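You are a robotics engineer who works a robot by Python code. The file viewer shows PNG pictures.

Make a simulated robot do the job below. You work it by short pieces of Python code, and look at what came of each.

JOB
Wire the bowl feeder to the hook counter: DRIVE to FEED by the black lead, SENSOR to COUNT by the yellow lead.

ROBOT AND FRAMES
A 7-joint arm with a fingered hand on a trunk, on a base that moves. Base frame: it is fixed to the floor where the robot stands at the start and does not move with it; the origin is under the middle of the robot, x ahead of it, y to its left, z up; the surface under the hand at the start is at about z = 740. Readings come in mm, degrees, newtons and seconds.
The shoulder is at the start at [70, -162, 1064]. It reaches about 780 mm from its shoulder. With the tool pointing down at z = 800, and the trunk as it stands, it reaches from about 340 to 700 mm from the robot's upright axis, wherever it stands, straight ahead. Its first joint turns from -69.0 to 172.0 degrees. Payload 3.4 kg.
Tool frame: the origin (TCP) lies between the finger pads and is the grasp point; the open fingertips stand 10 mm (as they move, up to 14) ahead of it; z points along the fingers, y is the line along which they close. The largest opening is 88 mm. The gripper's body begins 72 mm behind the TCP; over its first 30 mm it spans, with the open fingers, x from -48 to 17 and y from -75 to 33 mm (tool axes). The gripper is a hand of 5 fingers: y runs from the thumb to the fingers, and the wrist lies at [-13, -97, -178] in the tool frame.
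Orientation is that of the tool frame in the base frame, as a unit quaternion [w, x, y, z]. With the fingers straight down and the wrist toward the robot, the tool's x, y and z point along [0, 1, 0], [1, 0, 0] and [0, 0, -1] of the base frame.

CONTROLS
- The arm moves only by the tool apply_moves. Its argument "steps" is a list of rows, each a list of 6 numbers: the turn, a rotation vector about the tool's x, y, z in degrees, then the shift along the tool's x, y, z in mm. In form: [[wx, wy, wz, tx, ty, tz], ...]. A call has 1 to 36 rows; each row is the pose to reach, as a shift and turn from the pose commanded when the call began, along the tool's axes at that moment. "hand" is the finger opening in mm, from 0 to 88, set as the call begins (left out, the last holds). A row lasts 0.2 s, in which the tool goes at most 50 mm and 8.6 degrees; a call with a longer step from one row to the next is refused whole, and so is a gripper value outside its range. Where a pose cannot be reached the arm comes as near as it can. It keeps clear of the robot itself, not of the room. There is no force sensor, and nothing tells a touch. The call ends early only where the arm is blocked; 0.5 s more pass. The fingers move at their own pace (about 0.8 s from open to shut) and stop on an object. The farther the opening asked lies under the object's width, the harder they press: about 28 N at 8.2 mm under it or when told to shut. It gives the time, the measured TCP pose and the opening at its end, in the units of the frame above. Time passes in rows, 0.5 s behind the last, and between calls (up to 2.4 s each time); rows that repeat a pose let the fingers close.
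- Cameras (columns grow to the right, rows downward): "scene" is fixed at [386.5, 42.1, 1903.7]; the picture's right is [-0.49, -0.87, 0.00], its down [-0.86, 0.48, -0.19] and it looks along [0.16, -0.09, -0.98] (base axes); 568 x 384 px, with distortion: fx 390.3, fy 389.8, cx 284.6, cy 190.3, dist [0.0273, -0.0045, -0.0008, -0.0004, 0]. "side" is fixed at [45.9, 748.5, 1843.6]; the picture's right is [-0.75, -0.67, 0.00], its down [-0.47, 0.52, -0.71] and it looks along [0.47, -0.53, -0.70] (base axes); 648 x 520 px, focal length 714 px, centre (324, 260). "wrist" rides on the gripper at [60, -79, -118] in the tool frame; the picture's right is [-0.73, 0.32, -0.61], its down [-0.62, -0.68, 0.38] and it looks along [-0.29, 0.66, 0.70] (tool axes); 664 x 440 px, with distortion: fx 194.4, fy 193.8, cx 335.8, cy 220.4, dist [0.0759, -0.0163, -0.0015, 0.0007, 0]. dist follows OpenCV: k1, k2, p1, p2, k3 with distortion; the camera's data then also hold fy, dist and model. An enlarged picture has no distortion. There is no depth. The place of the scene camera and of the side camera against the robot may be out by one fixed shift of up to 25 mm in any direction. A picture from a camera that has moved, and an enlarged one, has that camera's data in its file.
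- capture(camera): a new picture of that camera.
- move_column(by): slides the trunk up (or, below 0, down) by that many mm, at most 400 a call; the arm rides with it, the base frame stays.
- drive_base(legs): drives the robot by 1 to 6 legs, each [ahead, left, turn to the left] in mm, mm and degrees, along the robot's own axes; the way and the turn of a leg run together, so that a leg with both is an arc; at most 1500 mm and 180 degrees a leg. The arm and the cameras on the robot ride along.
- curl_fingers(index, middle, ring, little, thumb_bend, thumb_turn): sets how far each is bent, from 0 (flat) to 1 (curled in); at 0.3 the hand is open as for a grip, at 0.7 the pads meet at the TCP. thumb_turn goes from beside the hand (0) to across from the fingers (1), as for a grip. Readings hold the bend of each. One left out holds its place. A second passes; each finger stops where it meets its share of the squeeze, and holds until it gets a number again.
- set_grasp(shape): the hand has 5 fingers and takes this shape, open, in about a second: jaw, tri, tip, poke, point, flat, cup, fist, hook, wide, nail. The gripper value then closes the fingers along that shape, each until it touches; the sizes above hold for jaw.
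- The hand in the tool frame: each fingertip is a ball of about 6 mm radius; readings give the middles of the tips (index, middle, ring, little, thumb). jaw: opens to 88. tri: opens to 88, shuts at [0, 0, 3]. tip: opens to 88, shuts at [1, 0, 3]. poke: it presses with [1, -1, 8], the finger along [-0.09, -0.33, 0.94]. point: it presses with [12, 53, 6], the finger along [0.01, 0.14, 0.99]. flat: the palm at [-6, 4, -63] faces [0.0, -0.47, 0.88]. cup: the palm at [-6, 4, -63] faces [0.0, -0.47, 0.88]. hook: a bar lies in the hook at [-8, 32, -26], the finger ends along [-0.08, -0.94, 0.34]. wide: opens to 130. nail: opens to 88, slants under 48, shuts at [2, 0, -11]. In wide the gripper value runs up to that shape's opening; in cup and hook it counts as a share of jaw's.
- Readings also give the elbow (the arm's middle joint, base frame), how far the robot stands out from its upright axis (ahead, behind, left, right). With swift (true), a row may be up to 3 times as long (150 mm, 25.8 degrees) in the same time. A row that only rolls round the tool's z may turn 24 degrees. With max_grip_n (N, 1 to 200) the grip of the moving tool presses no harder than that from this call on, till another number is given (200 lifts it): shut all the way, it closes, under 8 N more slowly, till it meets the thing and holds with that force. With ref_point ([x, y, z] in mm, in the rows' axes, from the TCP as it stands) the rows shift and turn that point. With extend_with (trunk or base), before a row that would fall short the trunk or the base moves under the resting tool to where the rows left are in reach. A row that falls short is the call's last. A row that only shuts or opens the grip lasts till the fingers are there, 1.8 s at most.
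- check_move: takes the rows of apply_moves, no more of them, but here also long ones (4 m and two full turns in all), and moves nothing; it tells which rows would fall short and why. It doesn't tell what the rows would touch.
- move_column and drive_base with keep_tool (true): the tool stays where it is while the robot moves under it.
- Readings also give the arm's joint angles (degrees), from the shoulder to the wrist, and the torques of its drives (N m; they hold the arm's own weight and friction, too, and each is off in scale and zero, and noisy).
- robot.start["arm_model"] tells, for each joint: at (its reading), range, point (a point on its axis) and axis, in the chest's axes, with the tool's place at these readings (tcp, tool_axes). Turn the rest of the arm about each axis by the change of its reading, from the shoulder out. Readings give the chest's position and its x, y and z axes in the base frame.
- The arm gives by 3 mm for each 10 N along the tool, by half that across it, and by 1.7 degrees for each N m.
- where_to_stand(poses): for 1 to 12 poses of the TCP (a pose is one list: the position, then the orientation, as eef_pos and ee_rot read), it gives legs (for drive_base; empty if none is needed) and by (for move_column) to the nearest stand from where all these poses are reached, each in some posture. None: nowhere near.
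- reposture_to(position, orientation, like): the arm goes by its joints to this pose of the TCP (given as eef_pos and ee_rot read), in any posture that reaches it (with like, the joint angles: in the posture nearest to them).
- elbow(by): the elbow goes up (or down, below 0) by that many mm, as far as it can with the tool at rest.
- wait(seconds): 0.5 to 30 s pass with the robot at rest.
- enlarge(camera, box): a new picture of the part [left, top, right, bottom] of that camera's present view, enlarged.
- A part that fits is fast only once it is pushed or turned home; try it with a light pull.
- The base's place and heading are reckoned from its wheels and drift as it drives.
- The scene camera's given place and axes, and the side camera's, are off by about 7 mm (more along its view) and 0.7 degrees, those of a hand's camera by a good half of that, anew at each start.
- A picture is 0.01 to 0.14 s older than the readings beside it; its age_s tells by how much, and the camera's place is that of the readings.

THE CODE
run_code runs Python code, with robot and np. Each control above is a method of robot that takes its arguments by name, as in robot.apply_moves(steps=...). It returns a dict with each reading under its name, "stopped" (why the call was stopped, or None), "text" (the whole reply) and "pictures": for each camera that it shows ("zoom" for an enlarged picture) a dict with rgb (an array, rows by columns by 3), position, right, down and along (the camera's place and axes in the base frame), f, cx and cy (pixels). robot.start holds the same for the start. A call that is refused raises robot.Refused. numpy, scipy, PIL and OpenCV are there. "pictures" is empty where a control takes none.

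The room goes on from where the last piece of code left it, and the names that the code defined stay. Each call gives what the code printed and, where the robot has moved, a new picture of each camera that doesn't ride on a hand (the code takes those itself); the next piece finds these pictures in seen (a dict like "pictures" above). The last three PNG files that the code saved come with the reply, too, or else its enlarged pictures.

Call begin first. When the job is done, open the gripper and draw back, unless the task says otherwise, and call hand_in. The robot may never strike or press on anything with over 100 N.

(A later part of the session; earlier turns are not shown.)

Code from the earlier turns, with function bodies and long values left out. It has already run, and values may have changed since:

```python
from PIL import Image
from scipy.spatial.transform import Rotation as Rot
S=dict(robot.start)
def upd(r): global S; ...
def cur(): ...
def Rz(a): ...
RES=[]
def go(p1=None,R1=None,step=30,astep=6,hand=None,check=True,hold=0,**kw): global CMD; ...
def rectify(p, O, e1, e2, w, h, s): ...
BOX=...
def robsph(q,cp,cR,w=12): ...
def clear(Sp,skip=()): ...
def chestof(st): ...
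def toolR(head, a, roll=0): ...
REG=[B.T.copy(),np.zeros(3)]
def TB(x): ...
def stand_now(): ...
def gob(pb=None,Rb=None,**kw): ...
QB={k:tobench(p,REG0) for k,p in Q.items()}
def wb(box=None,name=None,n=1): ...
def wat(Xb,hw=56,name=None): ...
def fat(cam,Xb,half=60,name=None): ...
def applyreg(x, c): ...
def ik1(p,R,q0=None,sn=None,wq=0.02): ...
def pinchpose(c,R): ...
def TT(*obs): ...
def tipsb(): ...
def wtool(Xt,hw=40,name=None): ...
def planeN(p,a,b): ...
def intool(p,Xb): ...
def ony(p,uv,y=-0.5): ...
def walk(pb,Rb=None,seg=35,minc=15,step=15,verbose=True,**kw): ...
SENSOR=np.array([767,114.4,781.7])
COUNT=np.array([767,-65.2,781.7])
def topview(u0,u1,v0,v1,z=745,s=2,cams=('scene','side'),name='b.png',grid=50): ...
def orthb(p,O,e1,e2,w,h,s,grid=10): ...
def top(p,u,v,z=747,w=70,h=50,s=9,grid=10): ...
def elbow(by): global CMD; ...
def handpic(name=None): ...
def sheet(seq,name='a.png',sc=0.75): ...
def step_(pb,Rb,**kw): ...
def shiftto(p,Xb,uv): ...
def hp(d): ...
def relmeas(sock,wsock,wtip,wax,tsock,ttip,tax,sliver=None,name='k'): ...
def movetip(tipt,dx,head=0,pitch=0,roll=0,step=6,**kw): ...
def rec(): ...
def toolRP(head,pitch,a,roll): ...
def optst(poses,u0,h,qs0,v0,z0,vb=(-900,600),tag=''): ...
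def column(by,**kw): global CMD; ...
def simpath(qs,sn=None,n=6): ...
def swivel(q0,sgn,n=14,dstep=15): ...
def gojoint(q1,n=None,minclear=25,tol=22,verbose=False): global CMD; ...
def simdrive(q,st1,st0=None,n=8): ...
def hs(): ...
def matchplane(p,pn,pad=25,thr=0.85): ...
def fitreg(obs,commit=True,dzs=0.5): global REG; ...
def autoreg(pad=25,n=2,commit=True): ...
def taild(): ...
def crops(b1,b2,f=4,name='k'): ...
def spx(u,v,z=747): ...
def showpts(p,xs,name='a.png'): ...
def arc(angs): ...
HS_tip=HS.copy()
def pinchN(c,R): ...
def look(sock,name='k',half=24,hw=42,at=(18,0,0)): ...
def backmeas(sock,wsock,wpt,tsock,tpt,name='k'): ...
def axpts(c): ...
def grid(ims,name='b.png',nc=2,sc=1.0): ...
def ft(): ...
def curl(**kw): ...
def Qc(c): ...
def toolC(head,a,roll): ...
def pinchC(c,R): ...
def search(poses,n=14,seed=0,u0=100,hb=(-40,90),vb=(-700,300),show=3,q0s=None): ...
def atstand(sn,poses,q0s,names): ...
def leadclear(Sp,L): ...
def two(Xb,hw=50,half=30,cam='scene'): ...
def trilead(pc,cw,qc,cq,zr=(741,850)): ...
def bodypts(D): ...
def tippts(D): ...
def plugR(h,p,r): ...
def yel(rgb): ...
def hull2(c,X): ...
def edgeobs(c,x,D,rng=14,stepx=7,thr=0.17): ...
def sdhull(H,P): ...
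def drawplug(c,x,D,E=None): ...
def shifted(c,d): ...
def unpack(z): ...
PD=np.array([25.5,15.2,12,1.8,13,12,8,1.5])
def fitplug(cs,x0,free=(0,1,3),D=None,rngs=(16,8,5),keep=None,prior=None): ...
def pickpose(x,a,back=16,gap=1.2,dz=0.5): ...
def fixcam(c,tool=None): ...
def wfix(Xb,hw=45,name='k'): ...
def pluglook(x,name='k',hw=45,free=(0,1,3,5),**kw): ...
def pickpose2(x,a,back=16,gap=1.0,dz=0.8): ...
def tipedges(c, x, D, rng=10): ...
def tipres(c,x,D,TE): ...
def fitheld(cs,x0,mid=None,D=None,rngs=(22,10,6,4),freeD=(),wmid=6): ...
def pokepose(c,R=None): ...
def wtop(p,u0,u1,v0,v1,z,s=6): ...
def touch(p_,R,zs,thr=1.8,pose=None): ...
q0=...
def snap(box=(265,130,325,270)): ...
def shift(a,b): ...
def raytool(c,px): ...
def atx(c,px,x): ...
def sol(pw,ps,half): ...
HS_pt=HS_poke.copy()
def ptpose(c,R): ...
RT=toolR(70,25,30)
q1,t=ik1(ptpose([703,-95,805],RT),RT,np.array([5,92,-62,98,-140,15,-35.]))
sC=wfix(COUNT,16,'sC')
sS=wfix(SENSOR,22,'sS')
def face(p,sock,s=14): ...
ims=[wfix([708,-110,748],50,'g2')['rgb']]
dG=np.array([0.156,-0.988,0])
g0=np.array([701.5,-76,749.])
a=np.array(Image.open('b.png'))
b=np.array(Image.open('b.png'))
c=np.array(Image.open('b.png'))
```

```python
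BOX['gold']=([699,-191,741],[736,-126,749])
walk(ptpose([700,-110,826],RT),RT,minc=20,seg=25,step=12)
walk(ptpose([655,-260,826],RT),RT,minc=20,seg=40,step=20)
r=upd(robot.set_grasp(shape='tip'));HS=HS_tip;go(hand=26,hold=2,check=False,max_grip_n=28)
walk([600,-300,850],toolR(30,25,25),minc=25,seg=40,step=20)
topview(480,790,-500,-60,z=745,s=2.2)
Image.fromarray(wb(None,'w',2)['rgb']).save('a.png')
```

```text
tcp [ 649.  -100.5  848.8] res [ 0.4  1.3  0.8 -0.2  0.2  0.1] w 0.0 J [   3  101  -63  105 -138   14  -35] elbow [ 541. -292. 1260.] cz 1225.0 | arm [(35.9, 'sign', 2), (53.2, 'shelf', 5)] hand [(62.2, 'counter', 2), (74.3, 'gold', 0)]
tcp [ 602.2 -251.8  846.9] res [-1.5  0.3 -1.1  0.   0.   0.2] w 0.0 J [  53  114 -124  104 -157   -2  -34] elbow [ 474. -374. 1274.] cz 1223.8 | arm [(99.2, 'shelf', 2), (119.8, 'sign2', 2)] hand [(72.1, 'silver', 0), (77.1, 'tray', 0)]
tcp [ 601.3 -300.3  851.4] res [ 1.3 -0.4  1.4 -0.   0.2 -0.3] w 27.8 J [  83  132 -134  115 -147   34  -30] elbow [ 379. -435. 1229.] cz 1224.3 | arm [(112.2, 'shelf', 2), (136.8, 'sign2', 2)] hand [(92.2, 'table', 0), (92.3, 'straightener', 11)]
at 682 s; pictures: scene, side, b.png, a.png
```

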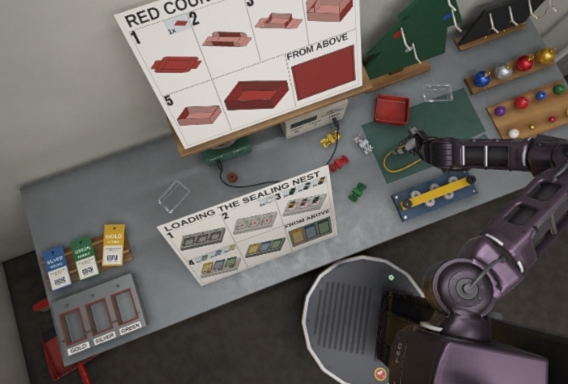

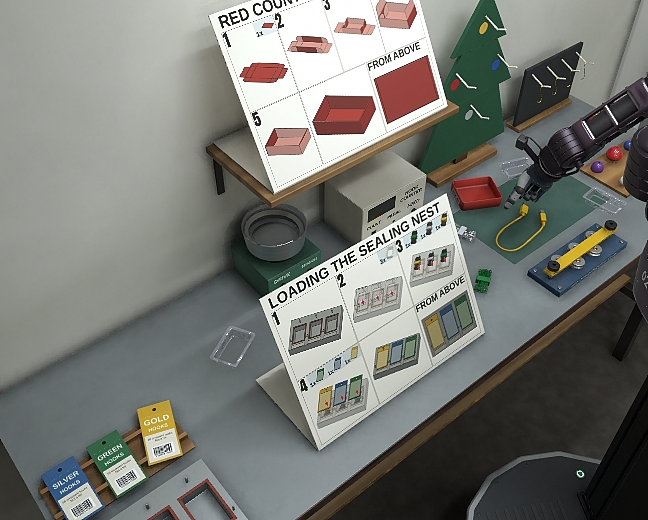

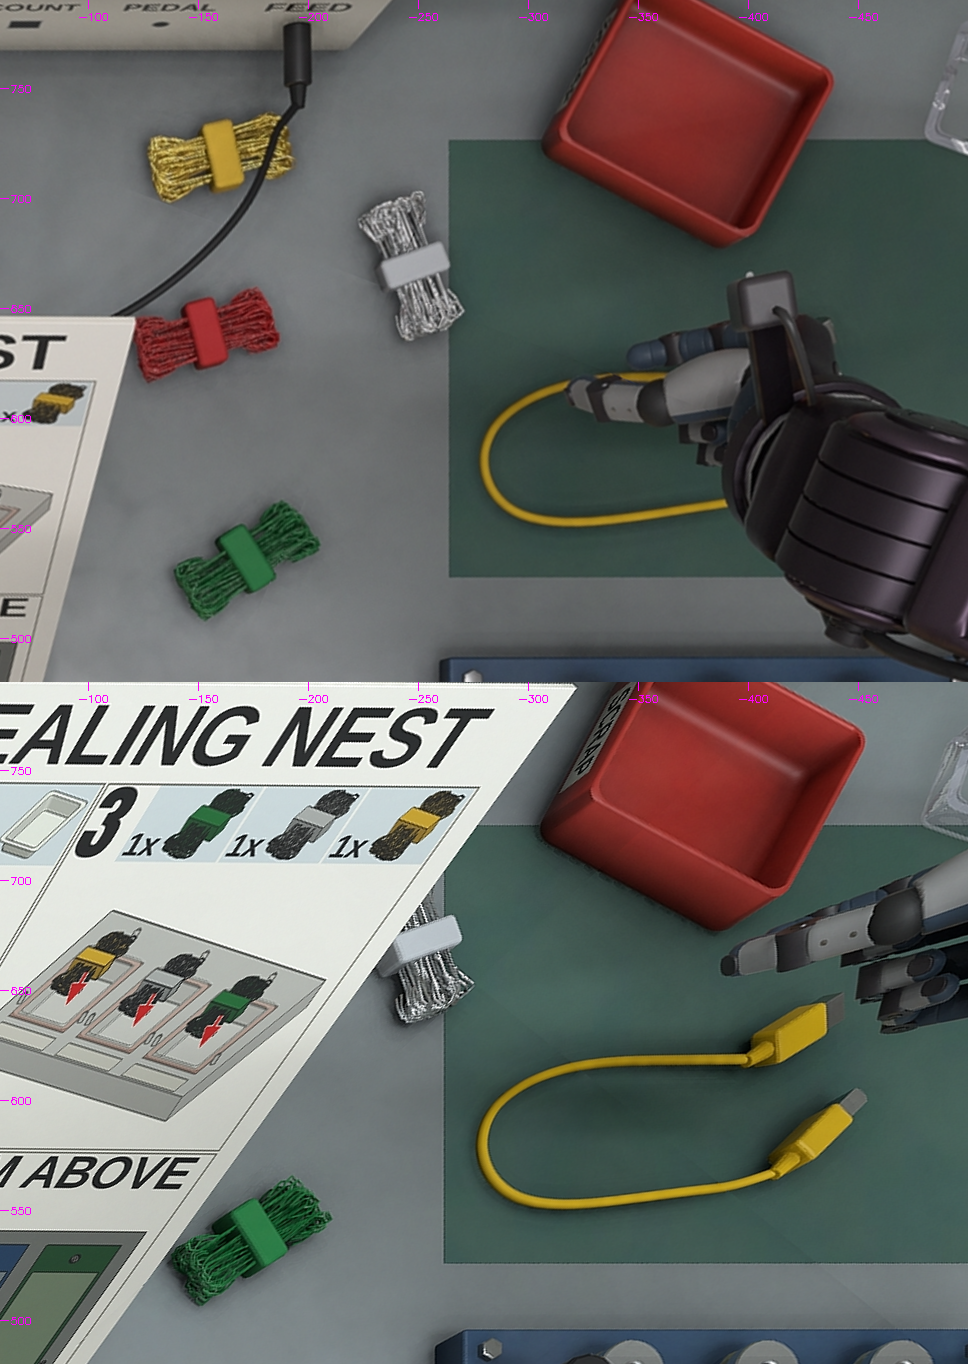

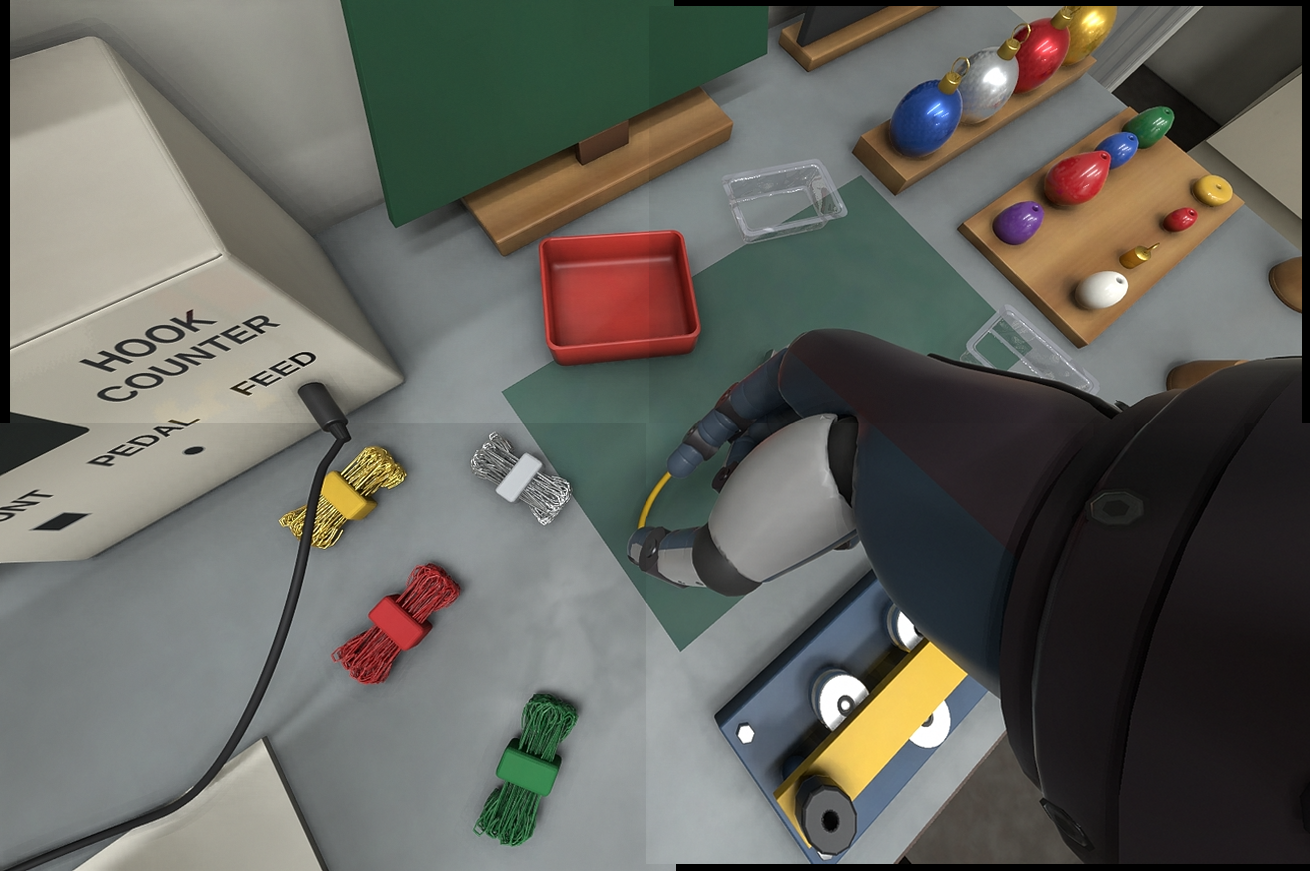

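```python
CQ=Qc([0.2,24,1.2]);SHUTC=np.array([0.4,-0.2,3.0])
def pickstd(x,a,back=16.5,dz=0.6,roll=0):
    R=toolR(x[3],a,roll)@CQ.T;return pinchC(x[:3]+Rz(x[3])@[-back,0,dz],R),R
xB=np.array([590,-439,749.4,-47,0,90.])
pk,Rk=pickstd(xB,35)
walk([590,-400,830],toolR(-25,28,20),minc=30,seg=40,step=20)
walk(pk+[0,0,40],Rk,minc=30,seg=30,step=15)
p=wfix(xB[:3],45,'k');q=fat('side',xB[:3],24,'kt')
grid([drawplug(p,xB,PD),drawplug(q,xB,PD)],'a.png')
```

```text
tcp [ 589.9 -400.5  830.1] res [-0.2 -0.5  0.1  0.1 -0.2 -0. ] w 27.8 J [  92  134 -138  110 -144   63   12] elbow [ 369. -437. 1189.] cz 1218.7 | arm [(116.8, 'straightener', 0), (166.0, 'table', 0)] hand [(56.9, 'straightener', 11), (73.7, 'table', 0)]
tcp [ 577.8 -426.1  793.1] res [ 0.4 -0.7  0.9  0.1  0.2  0.1] w 27.8 J [  65   88 -148   90 -105   58   46] elbow [ 542. -291. 1188.] cz 1221.2 | arm [(77.3, 'straightener', 0), (105.1, 'table', 0)] hand [(34.7, 'straightener', 12), (43.3, 'table', 17)]
at 689 s; pictures: scene, side, a.png
```

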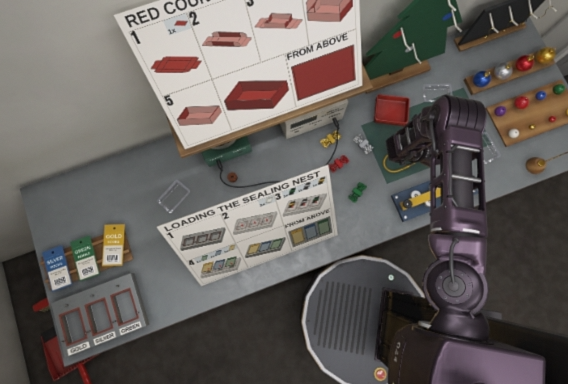

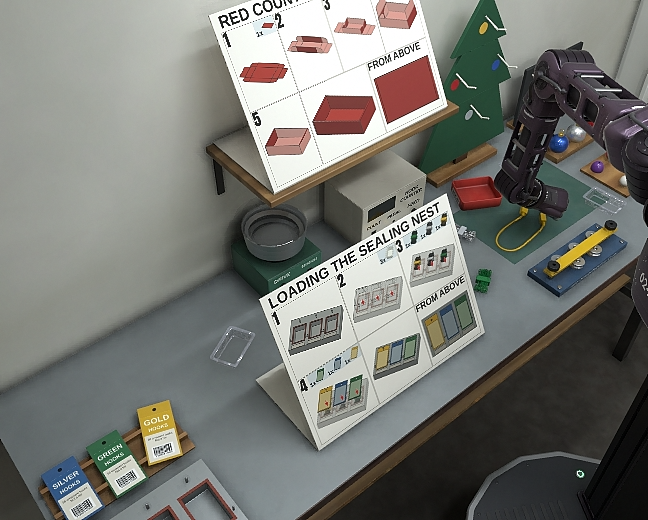

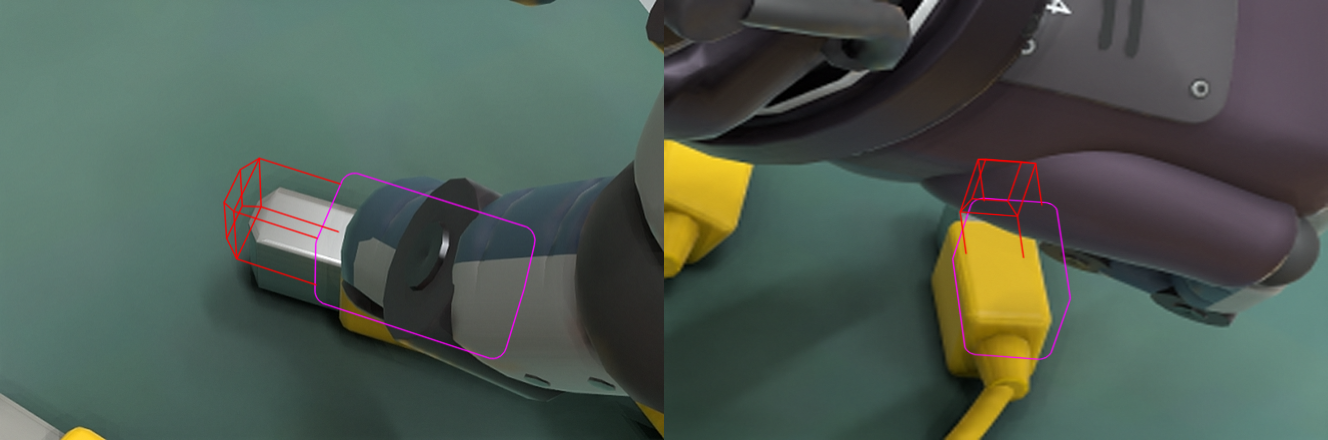

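```python
xB=np.array([589.4,-434.4,749.4,-47,0,90.]);pk,Rk=pickstd(xB,35)
walk(pk+[0,0,15],Rk,minc=20,seg=30,step=8)
x_,im=pluglook(xB,hw=36,free=(0,1,3))
x2,D_,E=fitheld([QB['k']],x_,rngs=(8,5,4));print(x2)
grid([im,drawplug(QB['k'],x2,PD,E[0])],'a.png')
```

```text
tcp [ 577.9 -420.   766.1] res [ 1.3  0.7 -1.1  0.1  0.2  0.1] w 27.8 J [  53   82 -141   85 -101   53   47] elbow [ 550. -268. 1163.] cz 1218.3 | arm [(57.4, 'straightener', 0), (78.0, 'table', 0)] hand [(16.1, 'table', 17), (16.8, 'straightener', 13)]
plug [ 591.1 -432.3  749.4  -45.6    0.    90. ] tips in plug frame [-17.   14.1  19.8 -15.7  14.3 -18.3]
[ 590.46 -433.31  747.82  -46.06   -0.38   88.82]
at 690 s; pictures: scene, side, a.png
```

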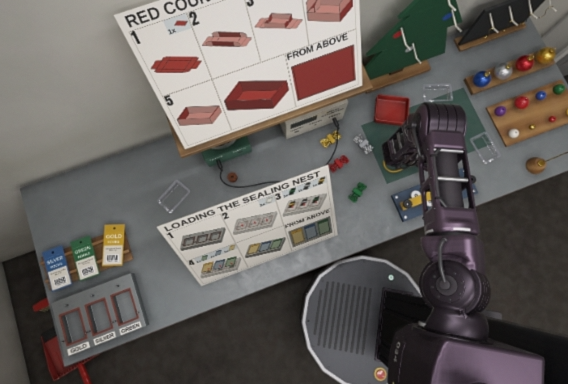

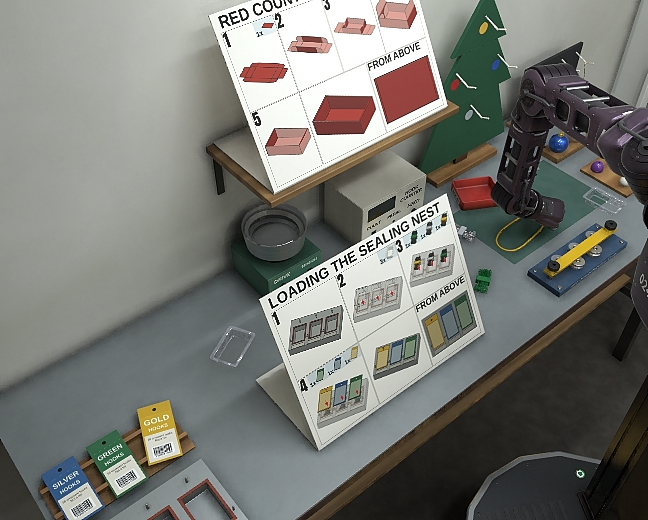

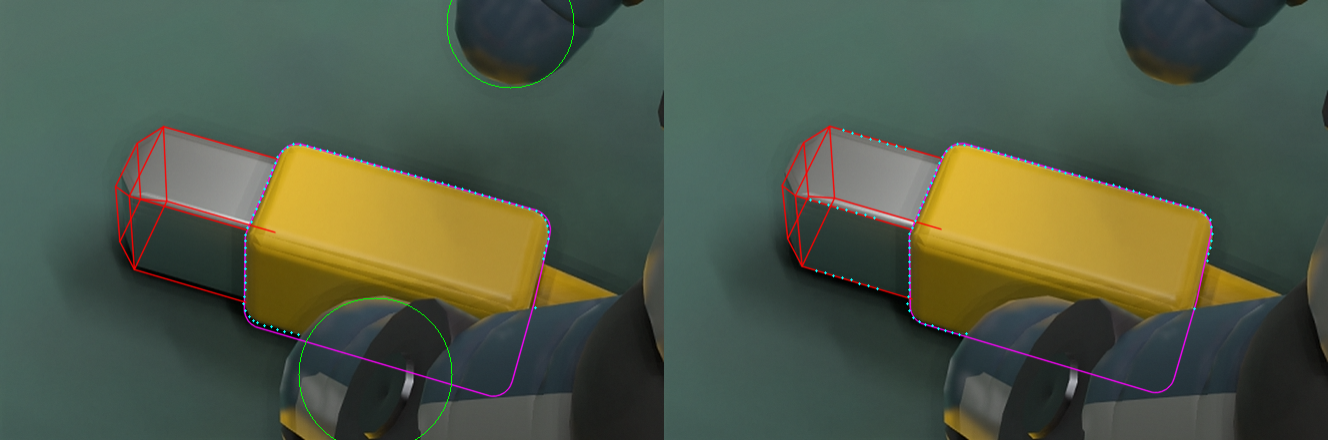

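```python
xB=np.array([589.8,-434.0,749.4,-46,0,90.]);pk,Rk=pickstd(xB,35,back=16.8,dz=0.8)
gob(pk+[0,0,6],Rk,step=4);gob(pk,Rk,step=3,hold=1);print(np.round(RES[-1],1))
go(hand=18,hold=2,check=False)
x_,im=pluglook(x_,hw=36,free=(0,1,3));ims=[im]
go(hand=0,hold=5,check=False,max_grip_n=28);print(S['gripper_width'],ft()[[0,4]].ravel())
ims.append(wfix(xB[:3]+Rz(-46)@[-6,0,0],36)['rgb'])
gob(pk+[0,0,8],Rk,step=3,hold=1);print(S['gripper_width'],ft()[[0,4]].ravel())
ims.append(wfix(xB[:3]+Rz(-46)@[-6,0,8],36)['rgb']);ims.append(fat('side',xB[:3]+[-8,10,5],26,'kt')['rgb'])
grid(ims,'a.png')
```

```text
[-0.5 -0.2 -0.5 -0.   0.  -0.2]
plug [ 590.4 -432.5  749.4  -45.1    0.    90. ] tips in plug frame [-16.6   0.5  12.8 -17.1   1.9 -10.9]
11.2 [ 0.6 10.5  2.2 -0.2 -7.4  0.6]
11.2 [ 0.6 10.5  2.2 -0.2 -7.4  0.6]
at 696 s; pictures: scene, side, a.png
```

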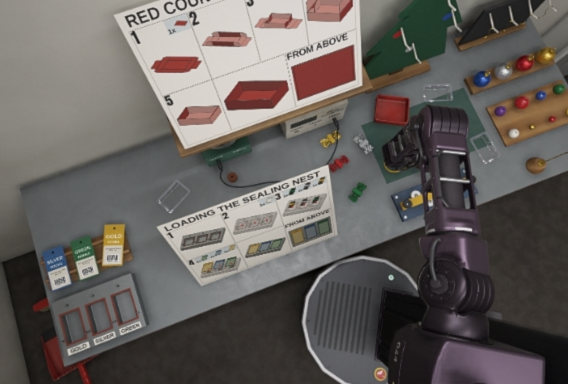

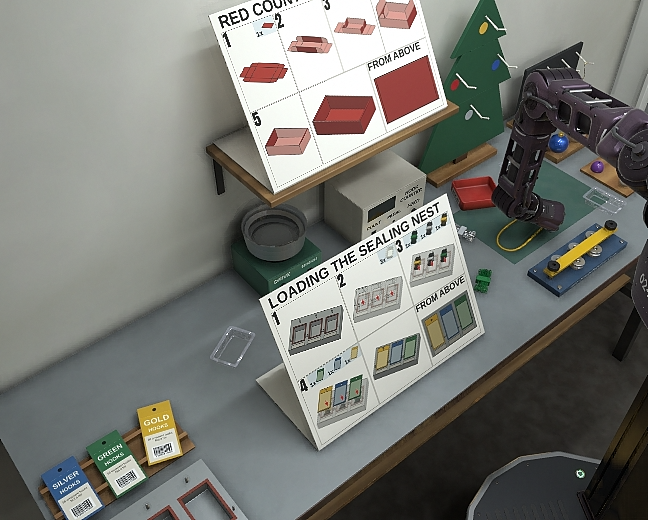

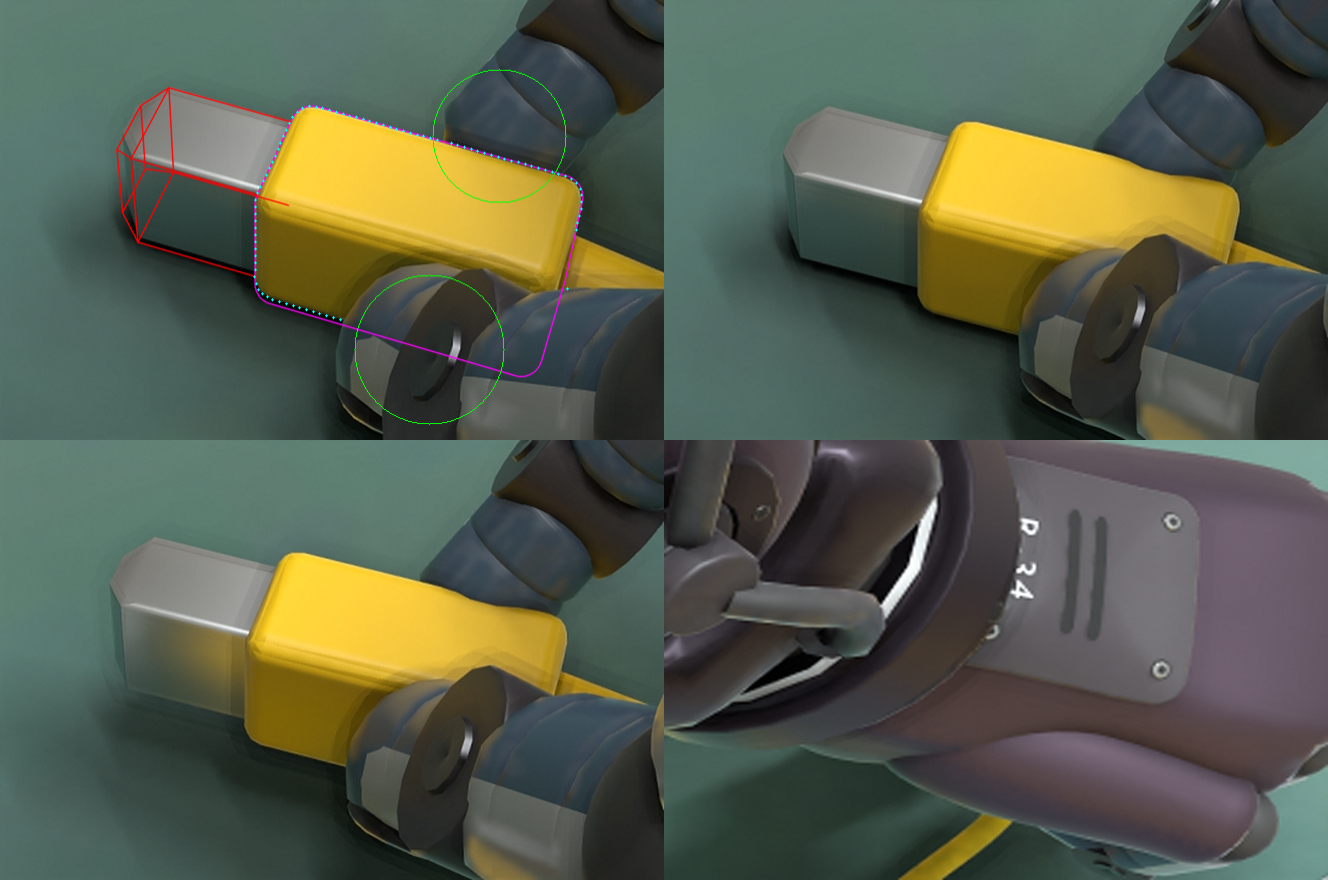

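```python
gob(pk+[0,0,35],Rk,step=6,hold=1)
def x2T(x): return x[:3],plugR(*x[3:6])
def T2x(p,R):
    h,pp,r=Rot.from_matrix(R).as_euler('ZYX',degrees=True);return np.r_[p,h,-pp,r]
def held_now():
    p,R=cur();p=TB(p);R=REG[0]@R;return T2x(p+R@HELD[0],R@HELD[1])
def measheld(x0=None,hw=32,name='k',freeD=(),rngs=(20,10,6,4),commit=True):
    global HELD
    x0=held_now() if x0 is None else x0;p=wfix(x0[:3]+plugR(*x0[3:])@[-3,0,0],hw,name);mid=tipsb()[[0,4]].mean(0)
    x,D_,E=fitheld([p],x0,mid,freeD=freeD,rngs=rngs,wmid=3);tp,tR=p['toolb'];H=(tR.T@(x[:3]-tp),tR.T@plugR(*x[3:]))
    if commit: HELD=H
    d=H[1][:,0];print('plug',np.round(x,1),'in tool',np.round(H[0],1),'a %.1f yaw %.1f tilt %.1f'%(np.degrees(np.arctan2(d[2],d[0])),np.degrees(np.arcsin(d[1])),np.degrees(np.arctan2(H[1][2,2]*np.sign(H[1][1,2]),abs(H[1][1,2])))),'tips',np.round((tipsb()[[0,4]]-x[:3])@plugR(*x[3:]),1).ravel(),np.round(D_,2) if freeD else '')
    return x,drawplug(p,x,D_,E[0])
x0=xB+[0,0,35,0,0,0]
x,im1=measheld(x0);x,im2=measheld(x,freeD=(0,1,2,3,5,6),commit=False)
grid([im1,im2],'a.png')
```

```text
plug [ 588.7 -433.8  784.   -43.7   -0.5   87.2] in tool [13.4 -0.8 13.2] a 35.4 yaw -4.5 tilt 2.0 tips [-17.7   1.4  10.  -17.8   2.5  -8. ] 
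plug [ 588.3 -434.7  782.7  -43.5   -0.6   89.3] in tool [13.  -0.  14.5] a 35.5 yaw -4.7 tilt 3.8 tips [-18.1   3.    9.  -18.2   3.5  -9. ] [25.89 15.23 12.1   2.02 13.   12.79  7.53  1.5 ]
at 698 s; pictures: scene, side, a.png
```

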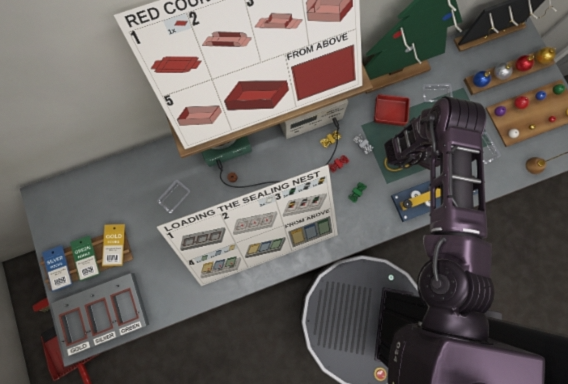

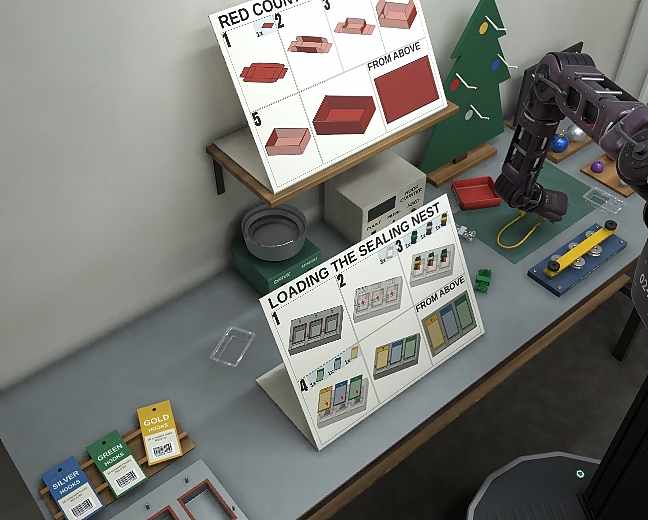

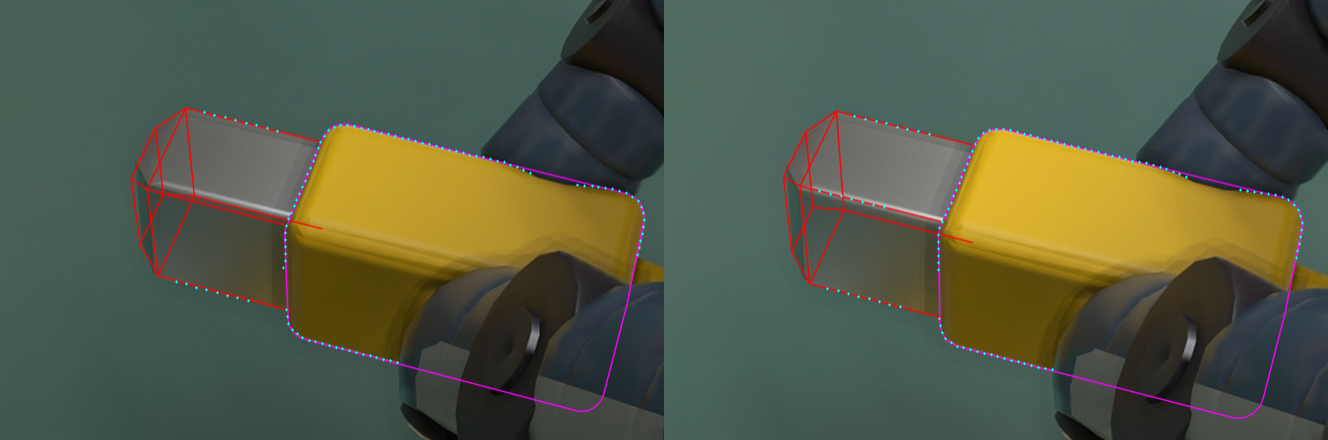

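```python
def holdpose(x):
    x=np.array(x,float);R=plugR(*x[3:6])@HELD[1].T;return x[:3]-R@HELD[0],R
for x in([600,-400,825,-30,0,105],[620,-330,840,-10,0,125],[660,-240,840,0,0,140],[700,-130,835,0,0,165],[725,-55,820,0,0,180],[752,-65.2,781.7,0,0,180],[767,-65.2,781.7,0,0,180]):
    q0=np.array(S['joint angles']) if x[1]==-400 else q0
    q0,t=ik1(*holdpose(x),q0);print(x,t)
walk(*holdpose([600,-400,825,-30,0,105]),minc=30,seg=25,step=12)
walk(*holdpose([620,-335,840,-10,0,125]),minc=30,seg=25,step=12)
x,im=measheld();Image.fromarray(im).save('a.png');topview(480,790,-500,-60,z=745,s=2.0)
```

```text
[600, -400, 825, -30, 0, 105] q [  44  104 -123  111 -138   53   60] err 0.0 elbow [ 505. -340. 1245.] wrist [ 525. -283.  989.] arm [(105.6, 'straightener', 0), (153.9, 'shelf', 4)] hand [(50.2, 'straightener', 11), (74.9, 'table', 0)]
[620, -330, 840, -10, 0, 125] q [  89  134 -138  117 -151   49   21] err 0.2 elbow [ 367. -436. 1201.] wrist [ 499. -305. 1016.] arm [(123.5, 'straightener', 0), (149.5, 'shelf', 2)] hand [(68.4, 'straightener', 11), (86.4, 'table', 0)]
[660, -240, 840, 0, 0, 140] q [  83  121 -136  112 -151   28   30] err 0.2 elbow [ 429. -408. 1215.] wrist [ 536. -282. 1011.] arm [(98.7, 'shelf', 2), (128.5, 'sign2', 2)] hand [(76.4, 'silver', 5), (81.3, 'table', 5)]
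[700, -130, 835, 0, 0, 165] q [  97  111 -147  102 -156    8   50] err 5.7 elbow [ 474. -371. 1183.] wrist [ 582. -240.  983.] arm [(79.9, 'shelf', 2), (106.0, 'tree', 2)] hand [(63.9, 'red', 5), (70.9, 'table', 5)]
[725, -55, 820, 0, 0, 180] q [  61   83 -133   89  -77  -34   -2] err 0.0 elbow [ 549. -263. 1173.] wrist [ 601. -197.  924.] arm [(64.5, 'counter', 2), (78.3, 'shelf', 10)] hand [(41.7, 'red', 4), (43.4, 'table', 2)]
[752, -65.2, 781.7, 0, 0, 180] q [  52   74 -133   72  -83  -40   13] err 0.4 elbow [ 554. -229. 1137.] wrist [ 627. -207.  886.] arm [(28.7, 'counter', 2), (56.2, 'red', 0)] hand [(0.9, 'gold', 4), (5.1, 'table', 2)]
[767, -65.2, 781.7, 0, 0, 180] q [  52   72 -133   68  -86  -40   18] err 0.7 elbow [ 554. -223. 1133.] wrist [ 642. -207.  886.] arm [(14.3, 'counter', 2), (56.3, 'red', 0)] hand [(0.9, 'gold', 4), (5.1, 'table', 2)]
tcp [ 583.5 -390.5  827.8] res [-0.2  0.4 -0.2 -0.2 -0.3  0. ] w 10.8 J [  42  104 -121  112 -140   54   63] elbow [ 510. -338. 1245.] cz 1217.7 | arm [(104.5, 'straightener', 0), (153.9, 'table', 0)] hand [(48.3, 'straightener', 11), (74.8, 'table', 0)]
tcp [ 601.7 -330.5  842.8] res [ 0.6  2.5  0.   0.4 -0.1 -0.1] w 10.8 J [  66  120 -136  118 -164   40   53] elbow [ 442. -401. 1255.] cz 1220.1 | arm [(122.7, 'straightener', 0), (152.9, 'shelf', 2)] hand [(67.2, 'straightener', 11), (85.9, 'table', 0)]
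plug [ 621.1 -333.4  837.9  -13.    -1.3  128.5] in tool [13.6  0.9 14.9] a 34.7 yaw -1.4 tilt 2.8 tips [-18.2   3.4   9.  -17.4   3.4  -9.8]
at 703 s; pictures: scene, side, a.png, b.png
```

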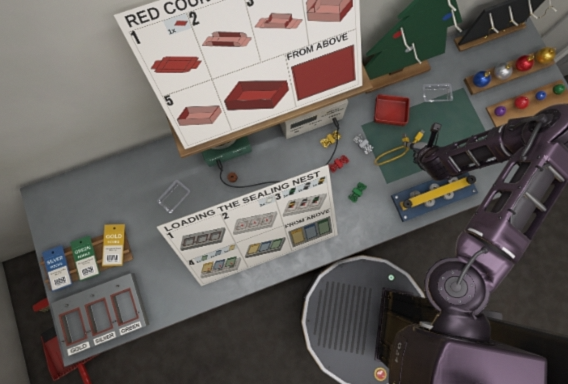

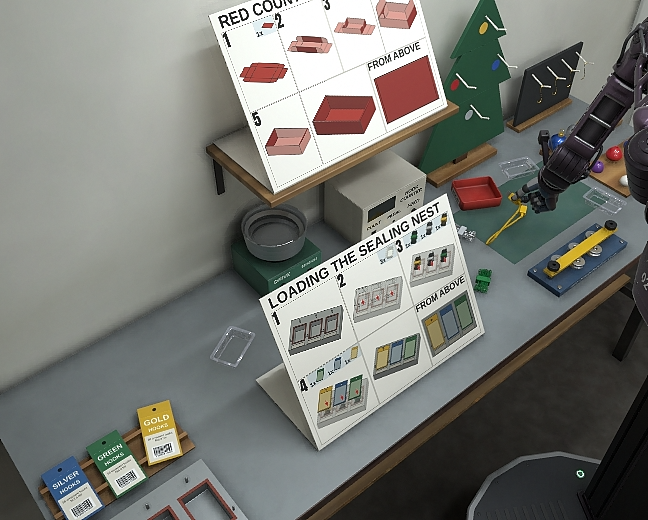

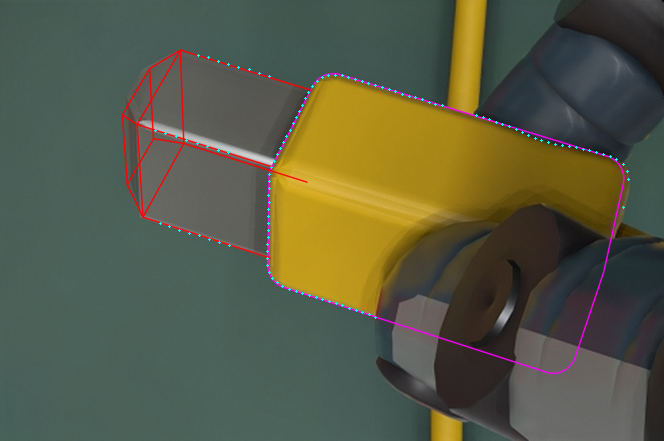

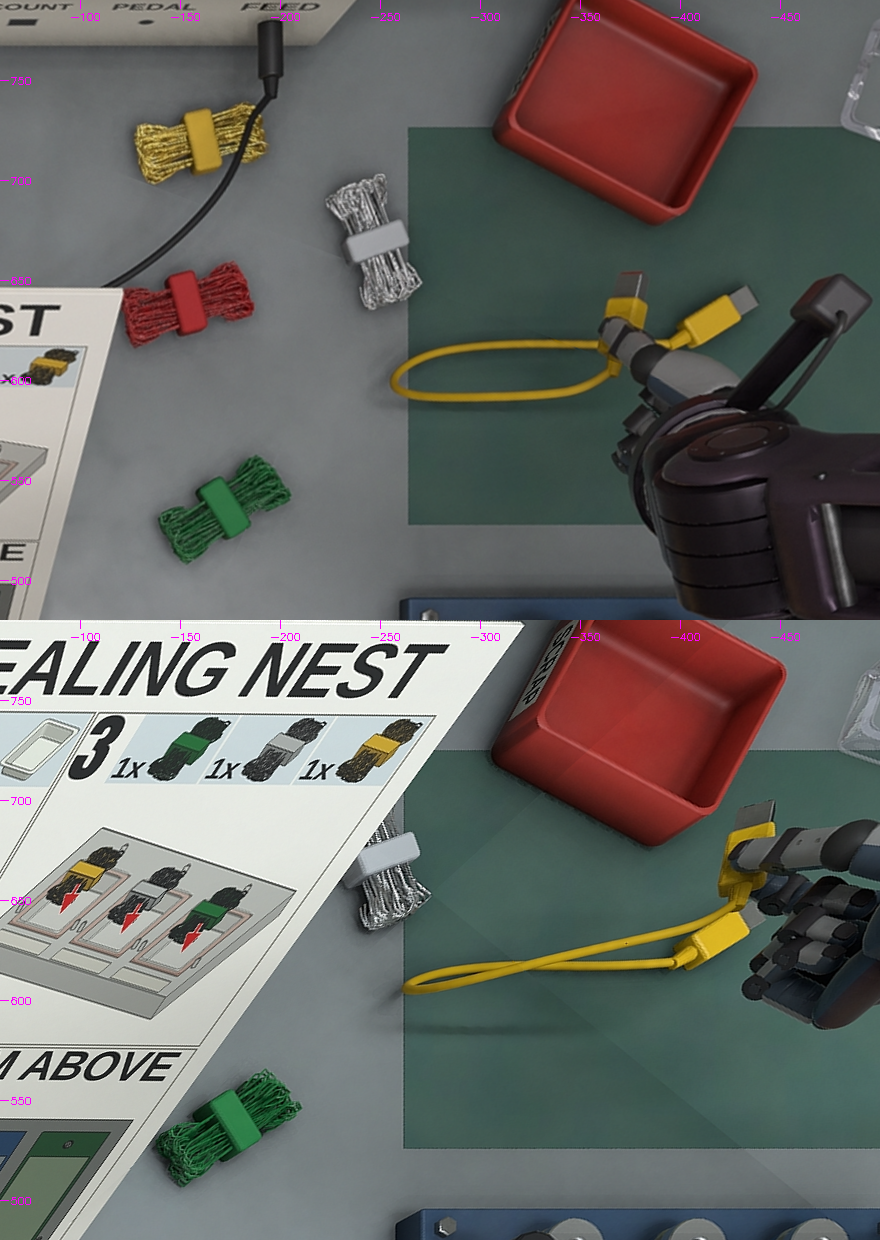

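```python
def simheld(qs,n=5):
    q0=np.array(S['joint angles']);sn=stand_now()
    for q1 in qs:
        for t in np.linspace(0,1,n)[1:]:
            q=q0+(np.array(q1,float)-q0)*t;Sp,tc,tR=robsph(q,*chestof(sn));print(np.round(q).astype(int),np.round(T2x(tc+tR@HELD[0],tR@HELD[1])).astype(int),clear(Sp)[:2])
        q0=np.array(q1,float)
qa,t=ik1(*holdpose([690,-230,850,10,0,145]),np.array([30,110,-100,110,-150,15,25.]),wq=0.3);print(t)
qb,t=ik1(*holdpose([715,-120,850,5,0,165]),np.array([10,95,-75,95,-100,-15,0.]),wq=0.3);print(t)
qc,t=ik1(*holdpose([738,-55,825,0,0,180]),np.array([3,82,-65,83,-84,-28,-8.]),wq=0.3);print(t)
simheld([qa,qb,qc])
```

```text
q [  68  114 -129  103 -152   10   28] err 0.7 elbow [ 462. -383. 1243.] wrist [ 574. -304. 1019.] arm [(72.4, 'shelf', 2), (104.4, 'tree', 2)] hand [(77.1, 'tray', 2), (84.8, 'silver', 5)]
q [  5  98 -77  99 -71 -21 -23] err 0.7 elbow [ 535. -297. 1238.] wrist [ 598. -239.  989.] arm [(61.0, 'shelf', 2), (85.6, 'sign2', 2)] hand [(74.7, 'red', 5), (75.4, 'gold', 5)]
q [  2  85 -66  88 -78 -24 -12] err 0.1 elbow [ 536. -287. 1167.] wrist [ 609. -194.  932.] arm [(63.7, 'counter', 2), (80.5, 'shelf', 9)] hand [(48.1, 'gold', 4), (49.6, 'red', 7)]
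[  67  118 -134  114 -161   32   47] [ 634 -310  834   -8   -3  132] [(73.3, 'straightener', 13), (82.5, 'table', 0)]
[  67  117 -132  110 -158   25   41] [ 652 -284  834   -2   -4  136] [(74.5, 'tray', 0), (78.3, 'silver', 0)]
[  68  116 -131  107 -155   17   35] [ 671 -257  840    4   -3  141] [(74.2, 'tray', 1), (79.5, 'silver', 0)]
[  68  114 -129  103 -152   10   28] [ 690 -230  850   10    0  145] [(72.4, 'shelf', 27), (77.1, 'tray', 2)]
[  53  110 -116  102 -132    2   16] [ 695 -199  862   13   -3  150] [(47.6, 'shelf', 27), (80.8, 'sign2', 27)]
[  37  106 -103  101 -112   -6    3] [ 699 -161  866   14   -4  156] [(33.2, 'shelf', 27), (64.6, 'sign2', 27)]
[ 21 102 -90 100 -92 -13 -10] [ 706 -130  863   11   -3  162] [(39.9, 'shelf', 27), (66.5, 'sign2', 27)]
[  5  98 -77  99 -71 -21 -23] [ 715 -120  850    5    0  165] [(61.0, 'shelf', 27), (62.8, 'counter', 17)]
[  5  95 -74  96 -73 -22 -20] [ 722 -102  843    4    0  169] [(56.3, 'counter', 17), (65.5, 'gold', 5)]
[  4  91 -72  93 -75 -23 -17] [728 -85 837   3   0 173] [(50.4, 'counter', 17), (57.8, 'gold', 2)]
[  3  88 -69  91 -76 -23 -14] [733 -69 831   2   0 176] [(45.0, 'counter', 17), (53.1, 'gold', 3)]
[  2  85 -66  88 -78 -24 -12] [ 738  -55  825    0    0 -180] [(40.1, 'counter', 17), (48.1, 'gold', 4)]
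at 703 s; pictures: none, as the robot has not moved
```

```python
qa,t=ik1(*holdpose([685,-230,842,10,0,145]),qa,wq=0.3)
gojoint((np.array(S['joint angles'])+qa)/2,minclear=30,verbose=True)
gojoint(qa,minclear=30,verbose=True)
x,im=measheld();topview(480,790,-500,-60,z=745,s=2.0)
grid([im,wb(None,'w',2)['rgb']],'a.png')
```

```text
None [  71  118 -135  110 -158   26   39] dev [ 2  0 -1  0  0  1 -1]
tcp [ 633.6 -285.5  833.8] res  w 10.8 J [  73  118 -136  110 -158   26   38] elbow [ 447. -399. 1241.] cz 1223.3 | arm [(117.3, 'shelf', 2), (125.5, 'straightener', 0)] hand [(71.4, 'tray', 0), (72.4, 'silver', 0)]
None [  75  116 -134  103 -152   11   25] dev [-1  0  2  1  0  0  0]
tcp [ 669.7 -236.6  848.6] res  w 10.8 J [  74  116 -132  104 -151   12   25] elbow [ 457. -392. 1234.] cz 1220.4 | arm [(77.4, 'shelf', 2), (108.3, 'tree', 2)] hand [(73.6, 'tray', 2), (79.8, 'silver', 5)]
plug [ 688.3 -230.4  844.9   10.7   -0.1  144.2] in tool [13.4  0.6 14.8] a 35.3 yaw -1.9 tilt 2.3 tips [-18.    3.1   9.2 -17.1   3.5  -9.6]
at 705 s; pictures: scene, side, b.png, a.png
```

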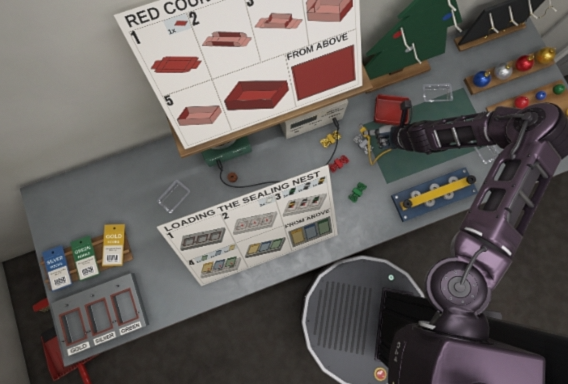

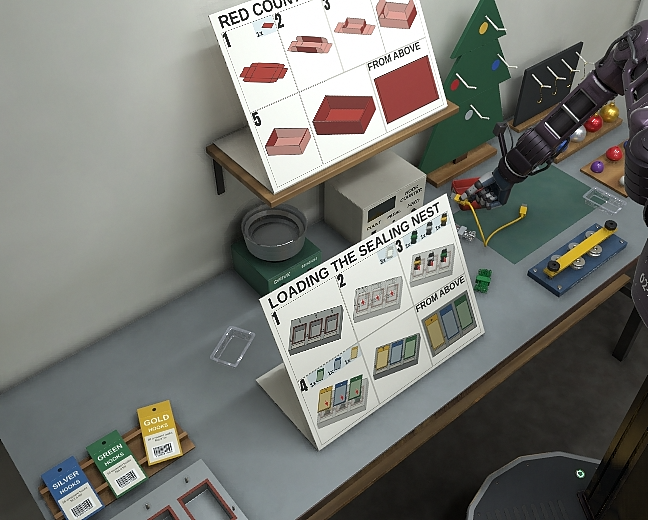

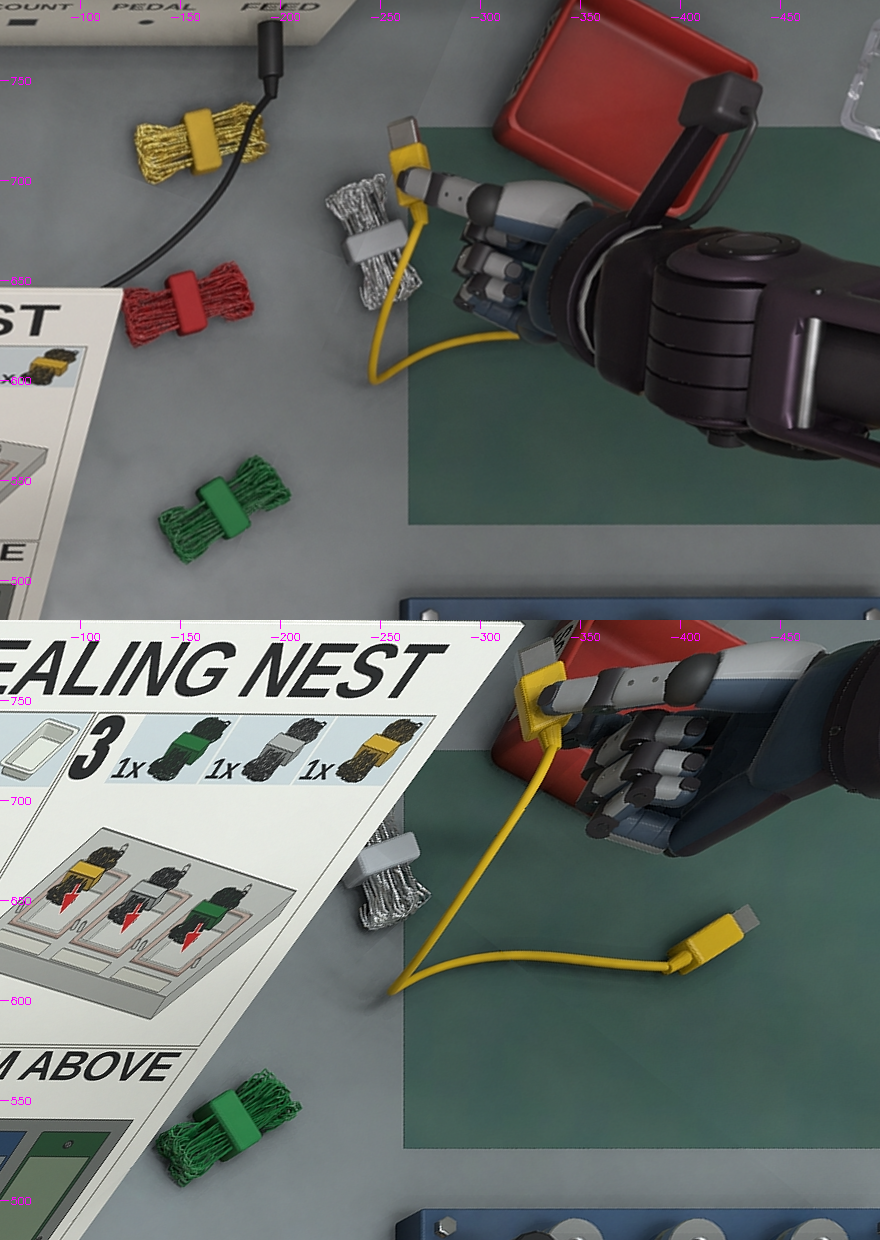

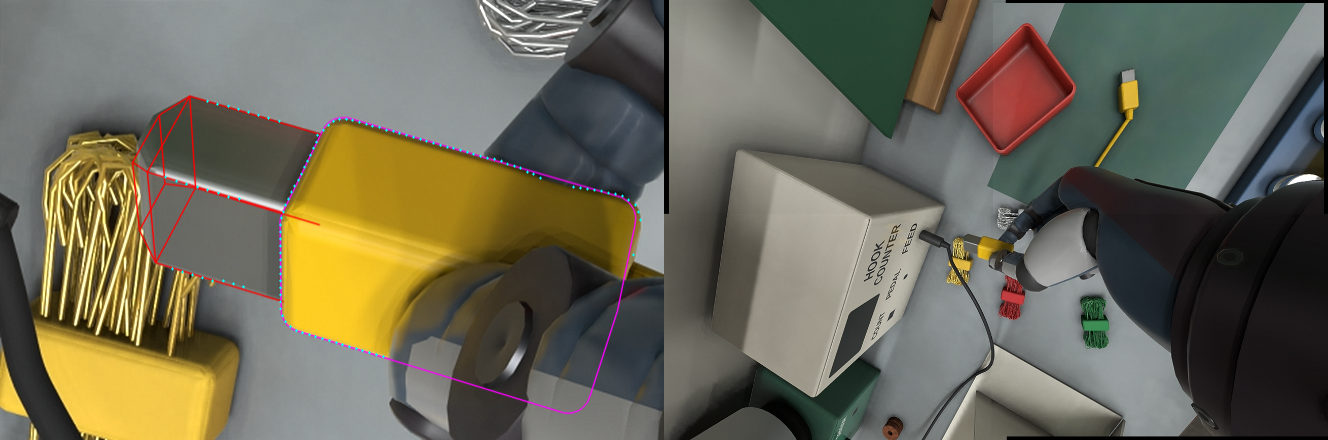

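```python
qb,t=ik1(*holdpose([712,-125,840,8,0,162]),qb,wq=0.3);print(t);simheld([qb])
gojoint(qb,minclear=28,verbose=True)
x,im=measheld();topview(480,790,-460,-20,z=745,s=2.0)
grid([im,wb(None,'w',2)['rgb']],'a.png')
```

```text
q [  5  97 -77  98 -72 -20 -25] err 0.0 elbow [ 536. -297. 1233.] wrist [ 598. -242.  984.] arm [(65.6, 'shelf', 4), (90.7, 'sign2', 2)] hand [(65.5, 'red', 5), (67.3, 'gold', 5)]
[  56  111 -118  102 -131    4   12] [ 693 -203  862   14   -3  148] [(49.3, 'shelf', 27), (82.4, 'sign2', 27)]
[  39  107 -105  101 -111   -4    0] [ 700 -166  866   15   -3  153] [(31.9, 'shelf', 27), (63.6, 'sign2', 27)]
[ 22 102 -91  99 -92 -12 -13] [ 705 -135  858   14   -2  159] [(40.3, 'shelf', 27), (66.6, 'sign2', 27)]
[  5  97 -77  98 -72 -20 -25] [ 712 -125  840    8    0  162] [(65.5, 'red', 5), (65.6, 'shelf', 29)]
None [  56  111 -118  102 -131    4   12] dev [ 1  0 -1  0 -5  0  4]
None [  40  106 -105  101 -115   -5    3] dev [ 0  1  0  1  1  0 -1]
None [ 22 102 -91 100 -93 -12 -12] dev [-1 -1  0 -1  0 -1  0]
None [  5  97 -77  98 -72 -20 -25] dev [ 3  1 -3  1  1  0 -1]
tcp [ 697.1 -133.6  846.2] res  w 10.9 J [  7  98 -80  99 -71 -20 -26] elbow [ 539. -299. 1238.] cz 1223.8 | arm [(60.6, 'shelf', 4), (85.6, 'sign2', 2)] hand [(63.7, 'counter', 0), (71.6, 'red', 5)]
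plug [ 715.3 -127.4  845.3    9.3    3.1  159.4] in tool [13.2 -1.  13.9] a 35.4 yaw -5.3 tilt 2.1 tips [-18.1   2.    9.9 -17.    3.7  -8.3]
at 710 s; pictures: scene, side, b.png, a.png
```

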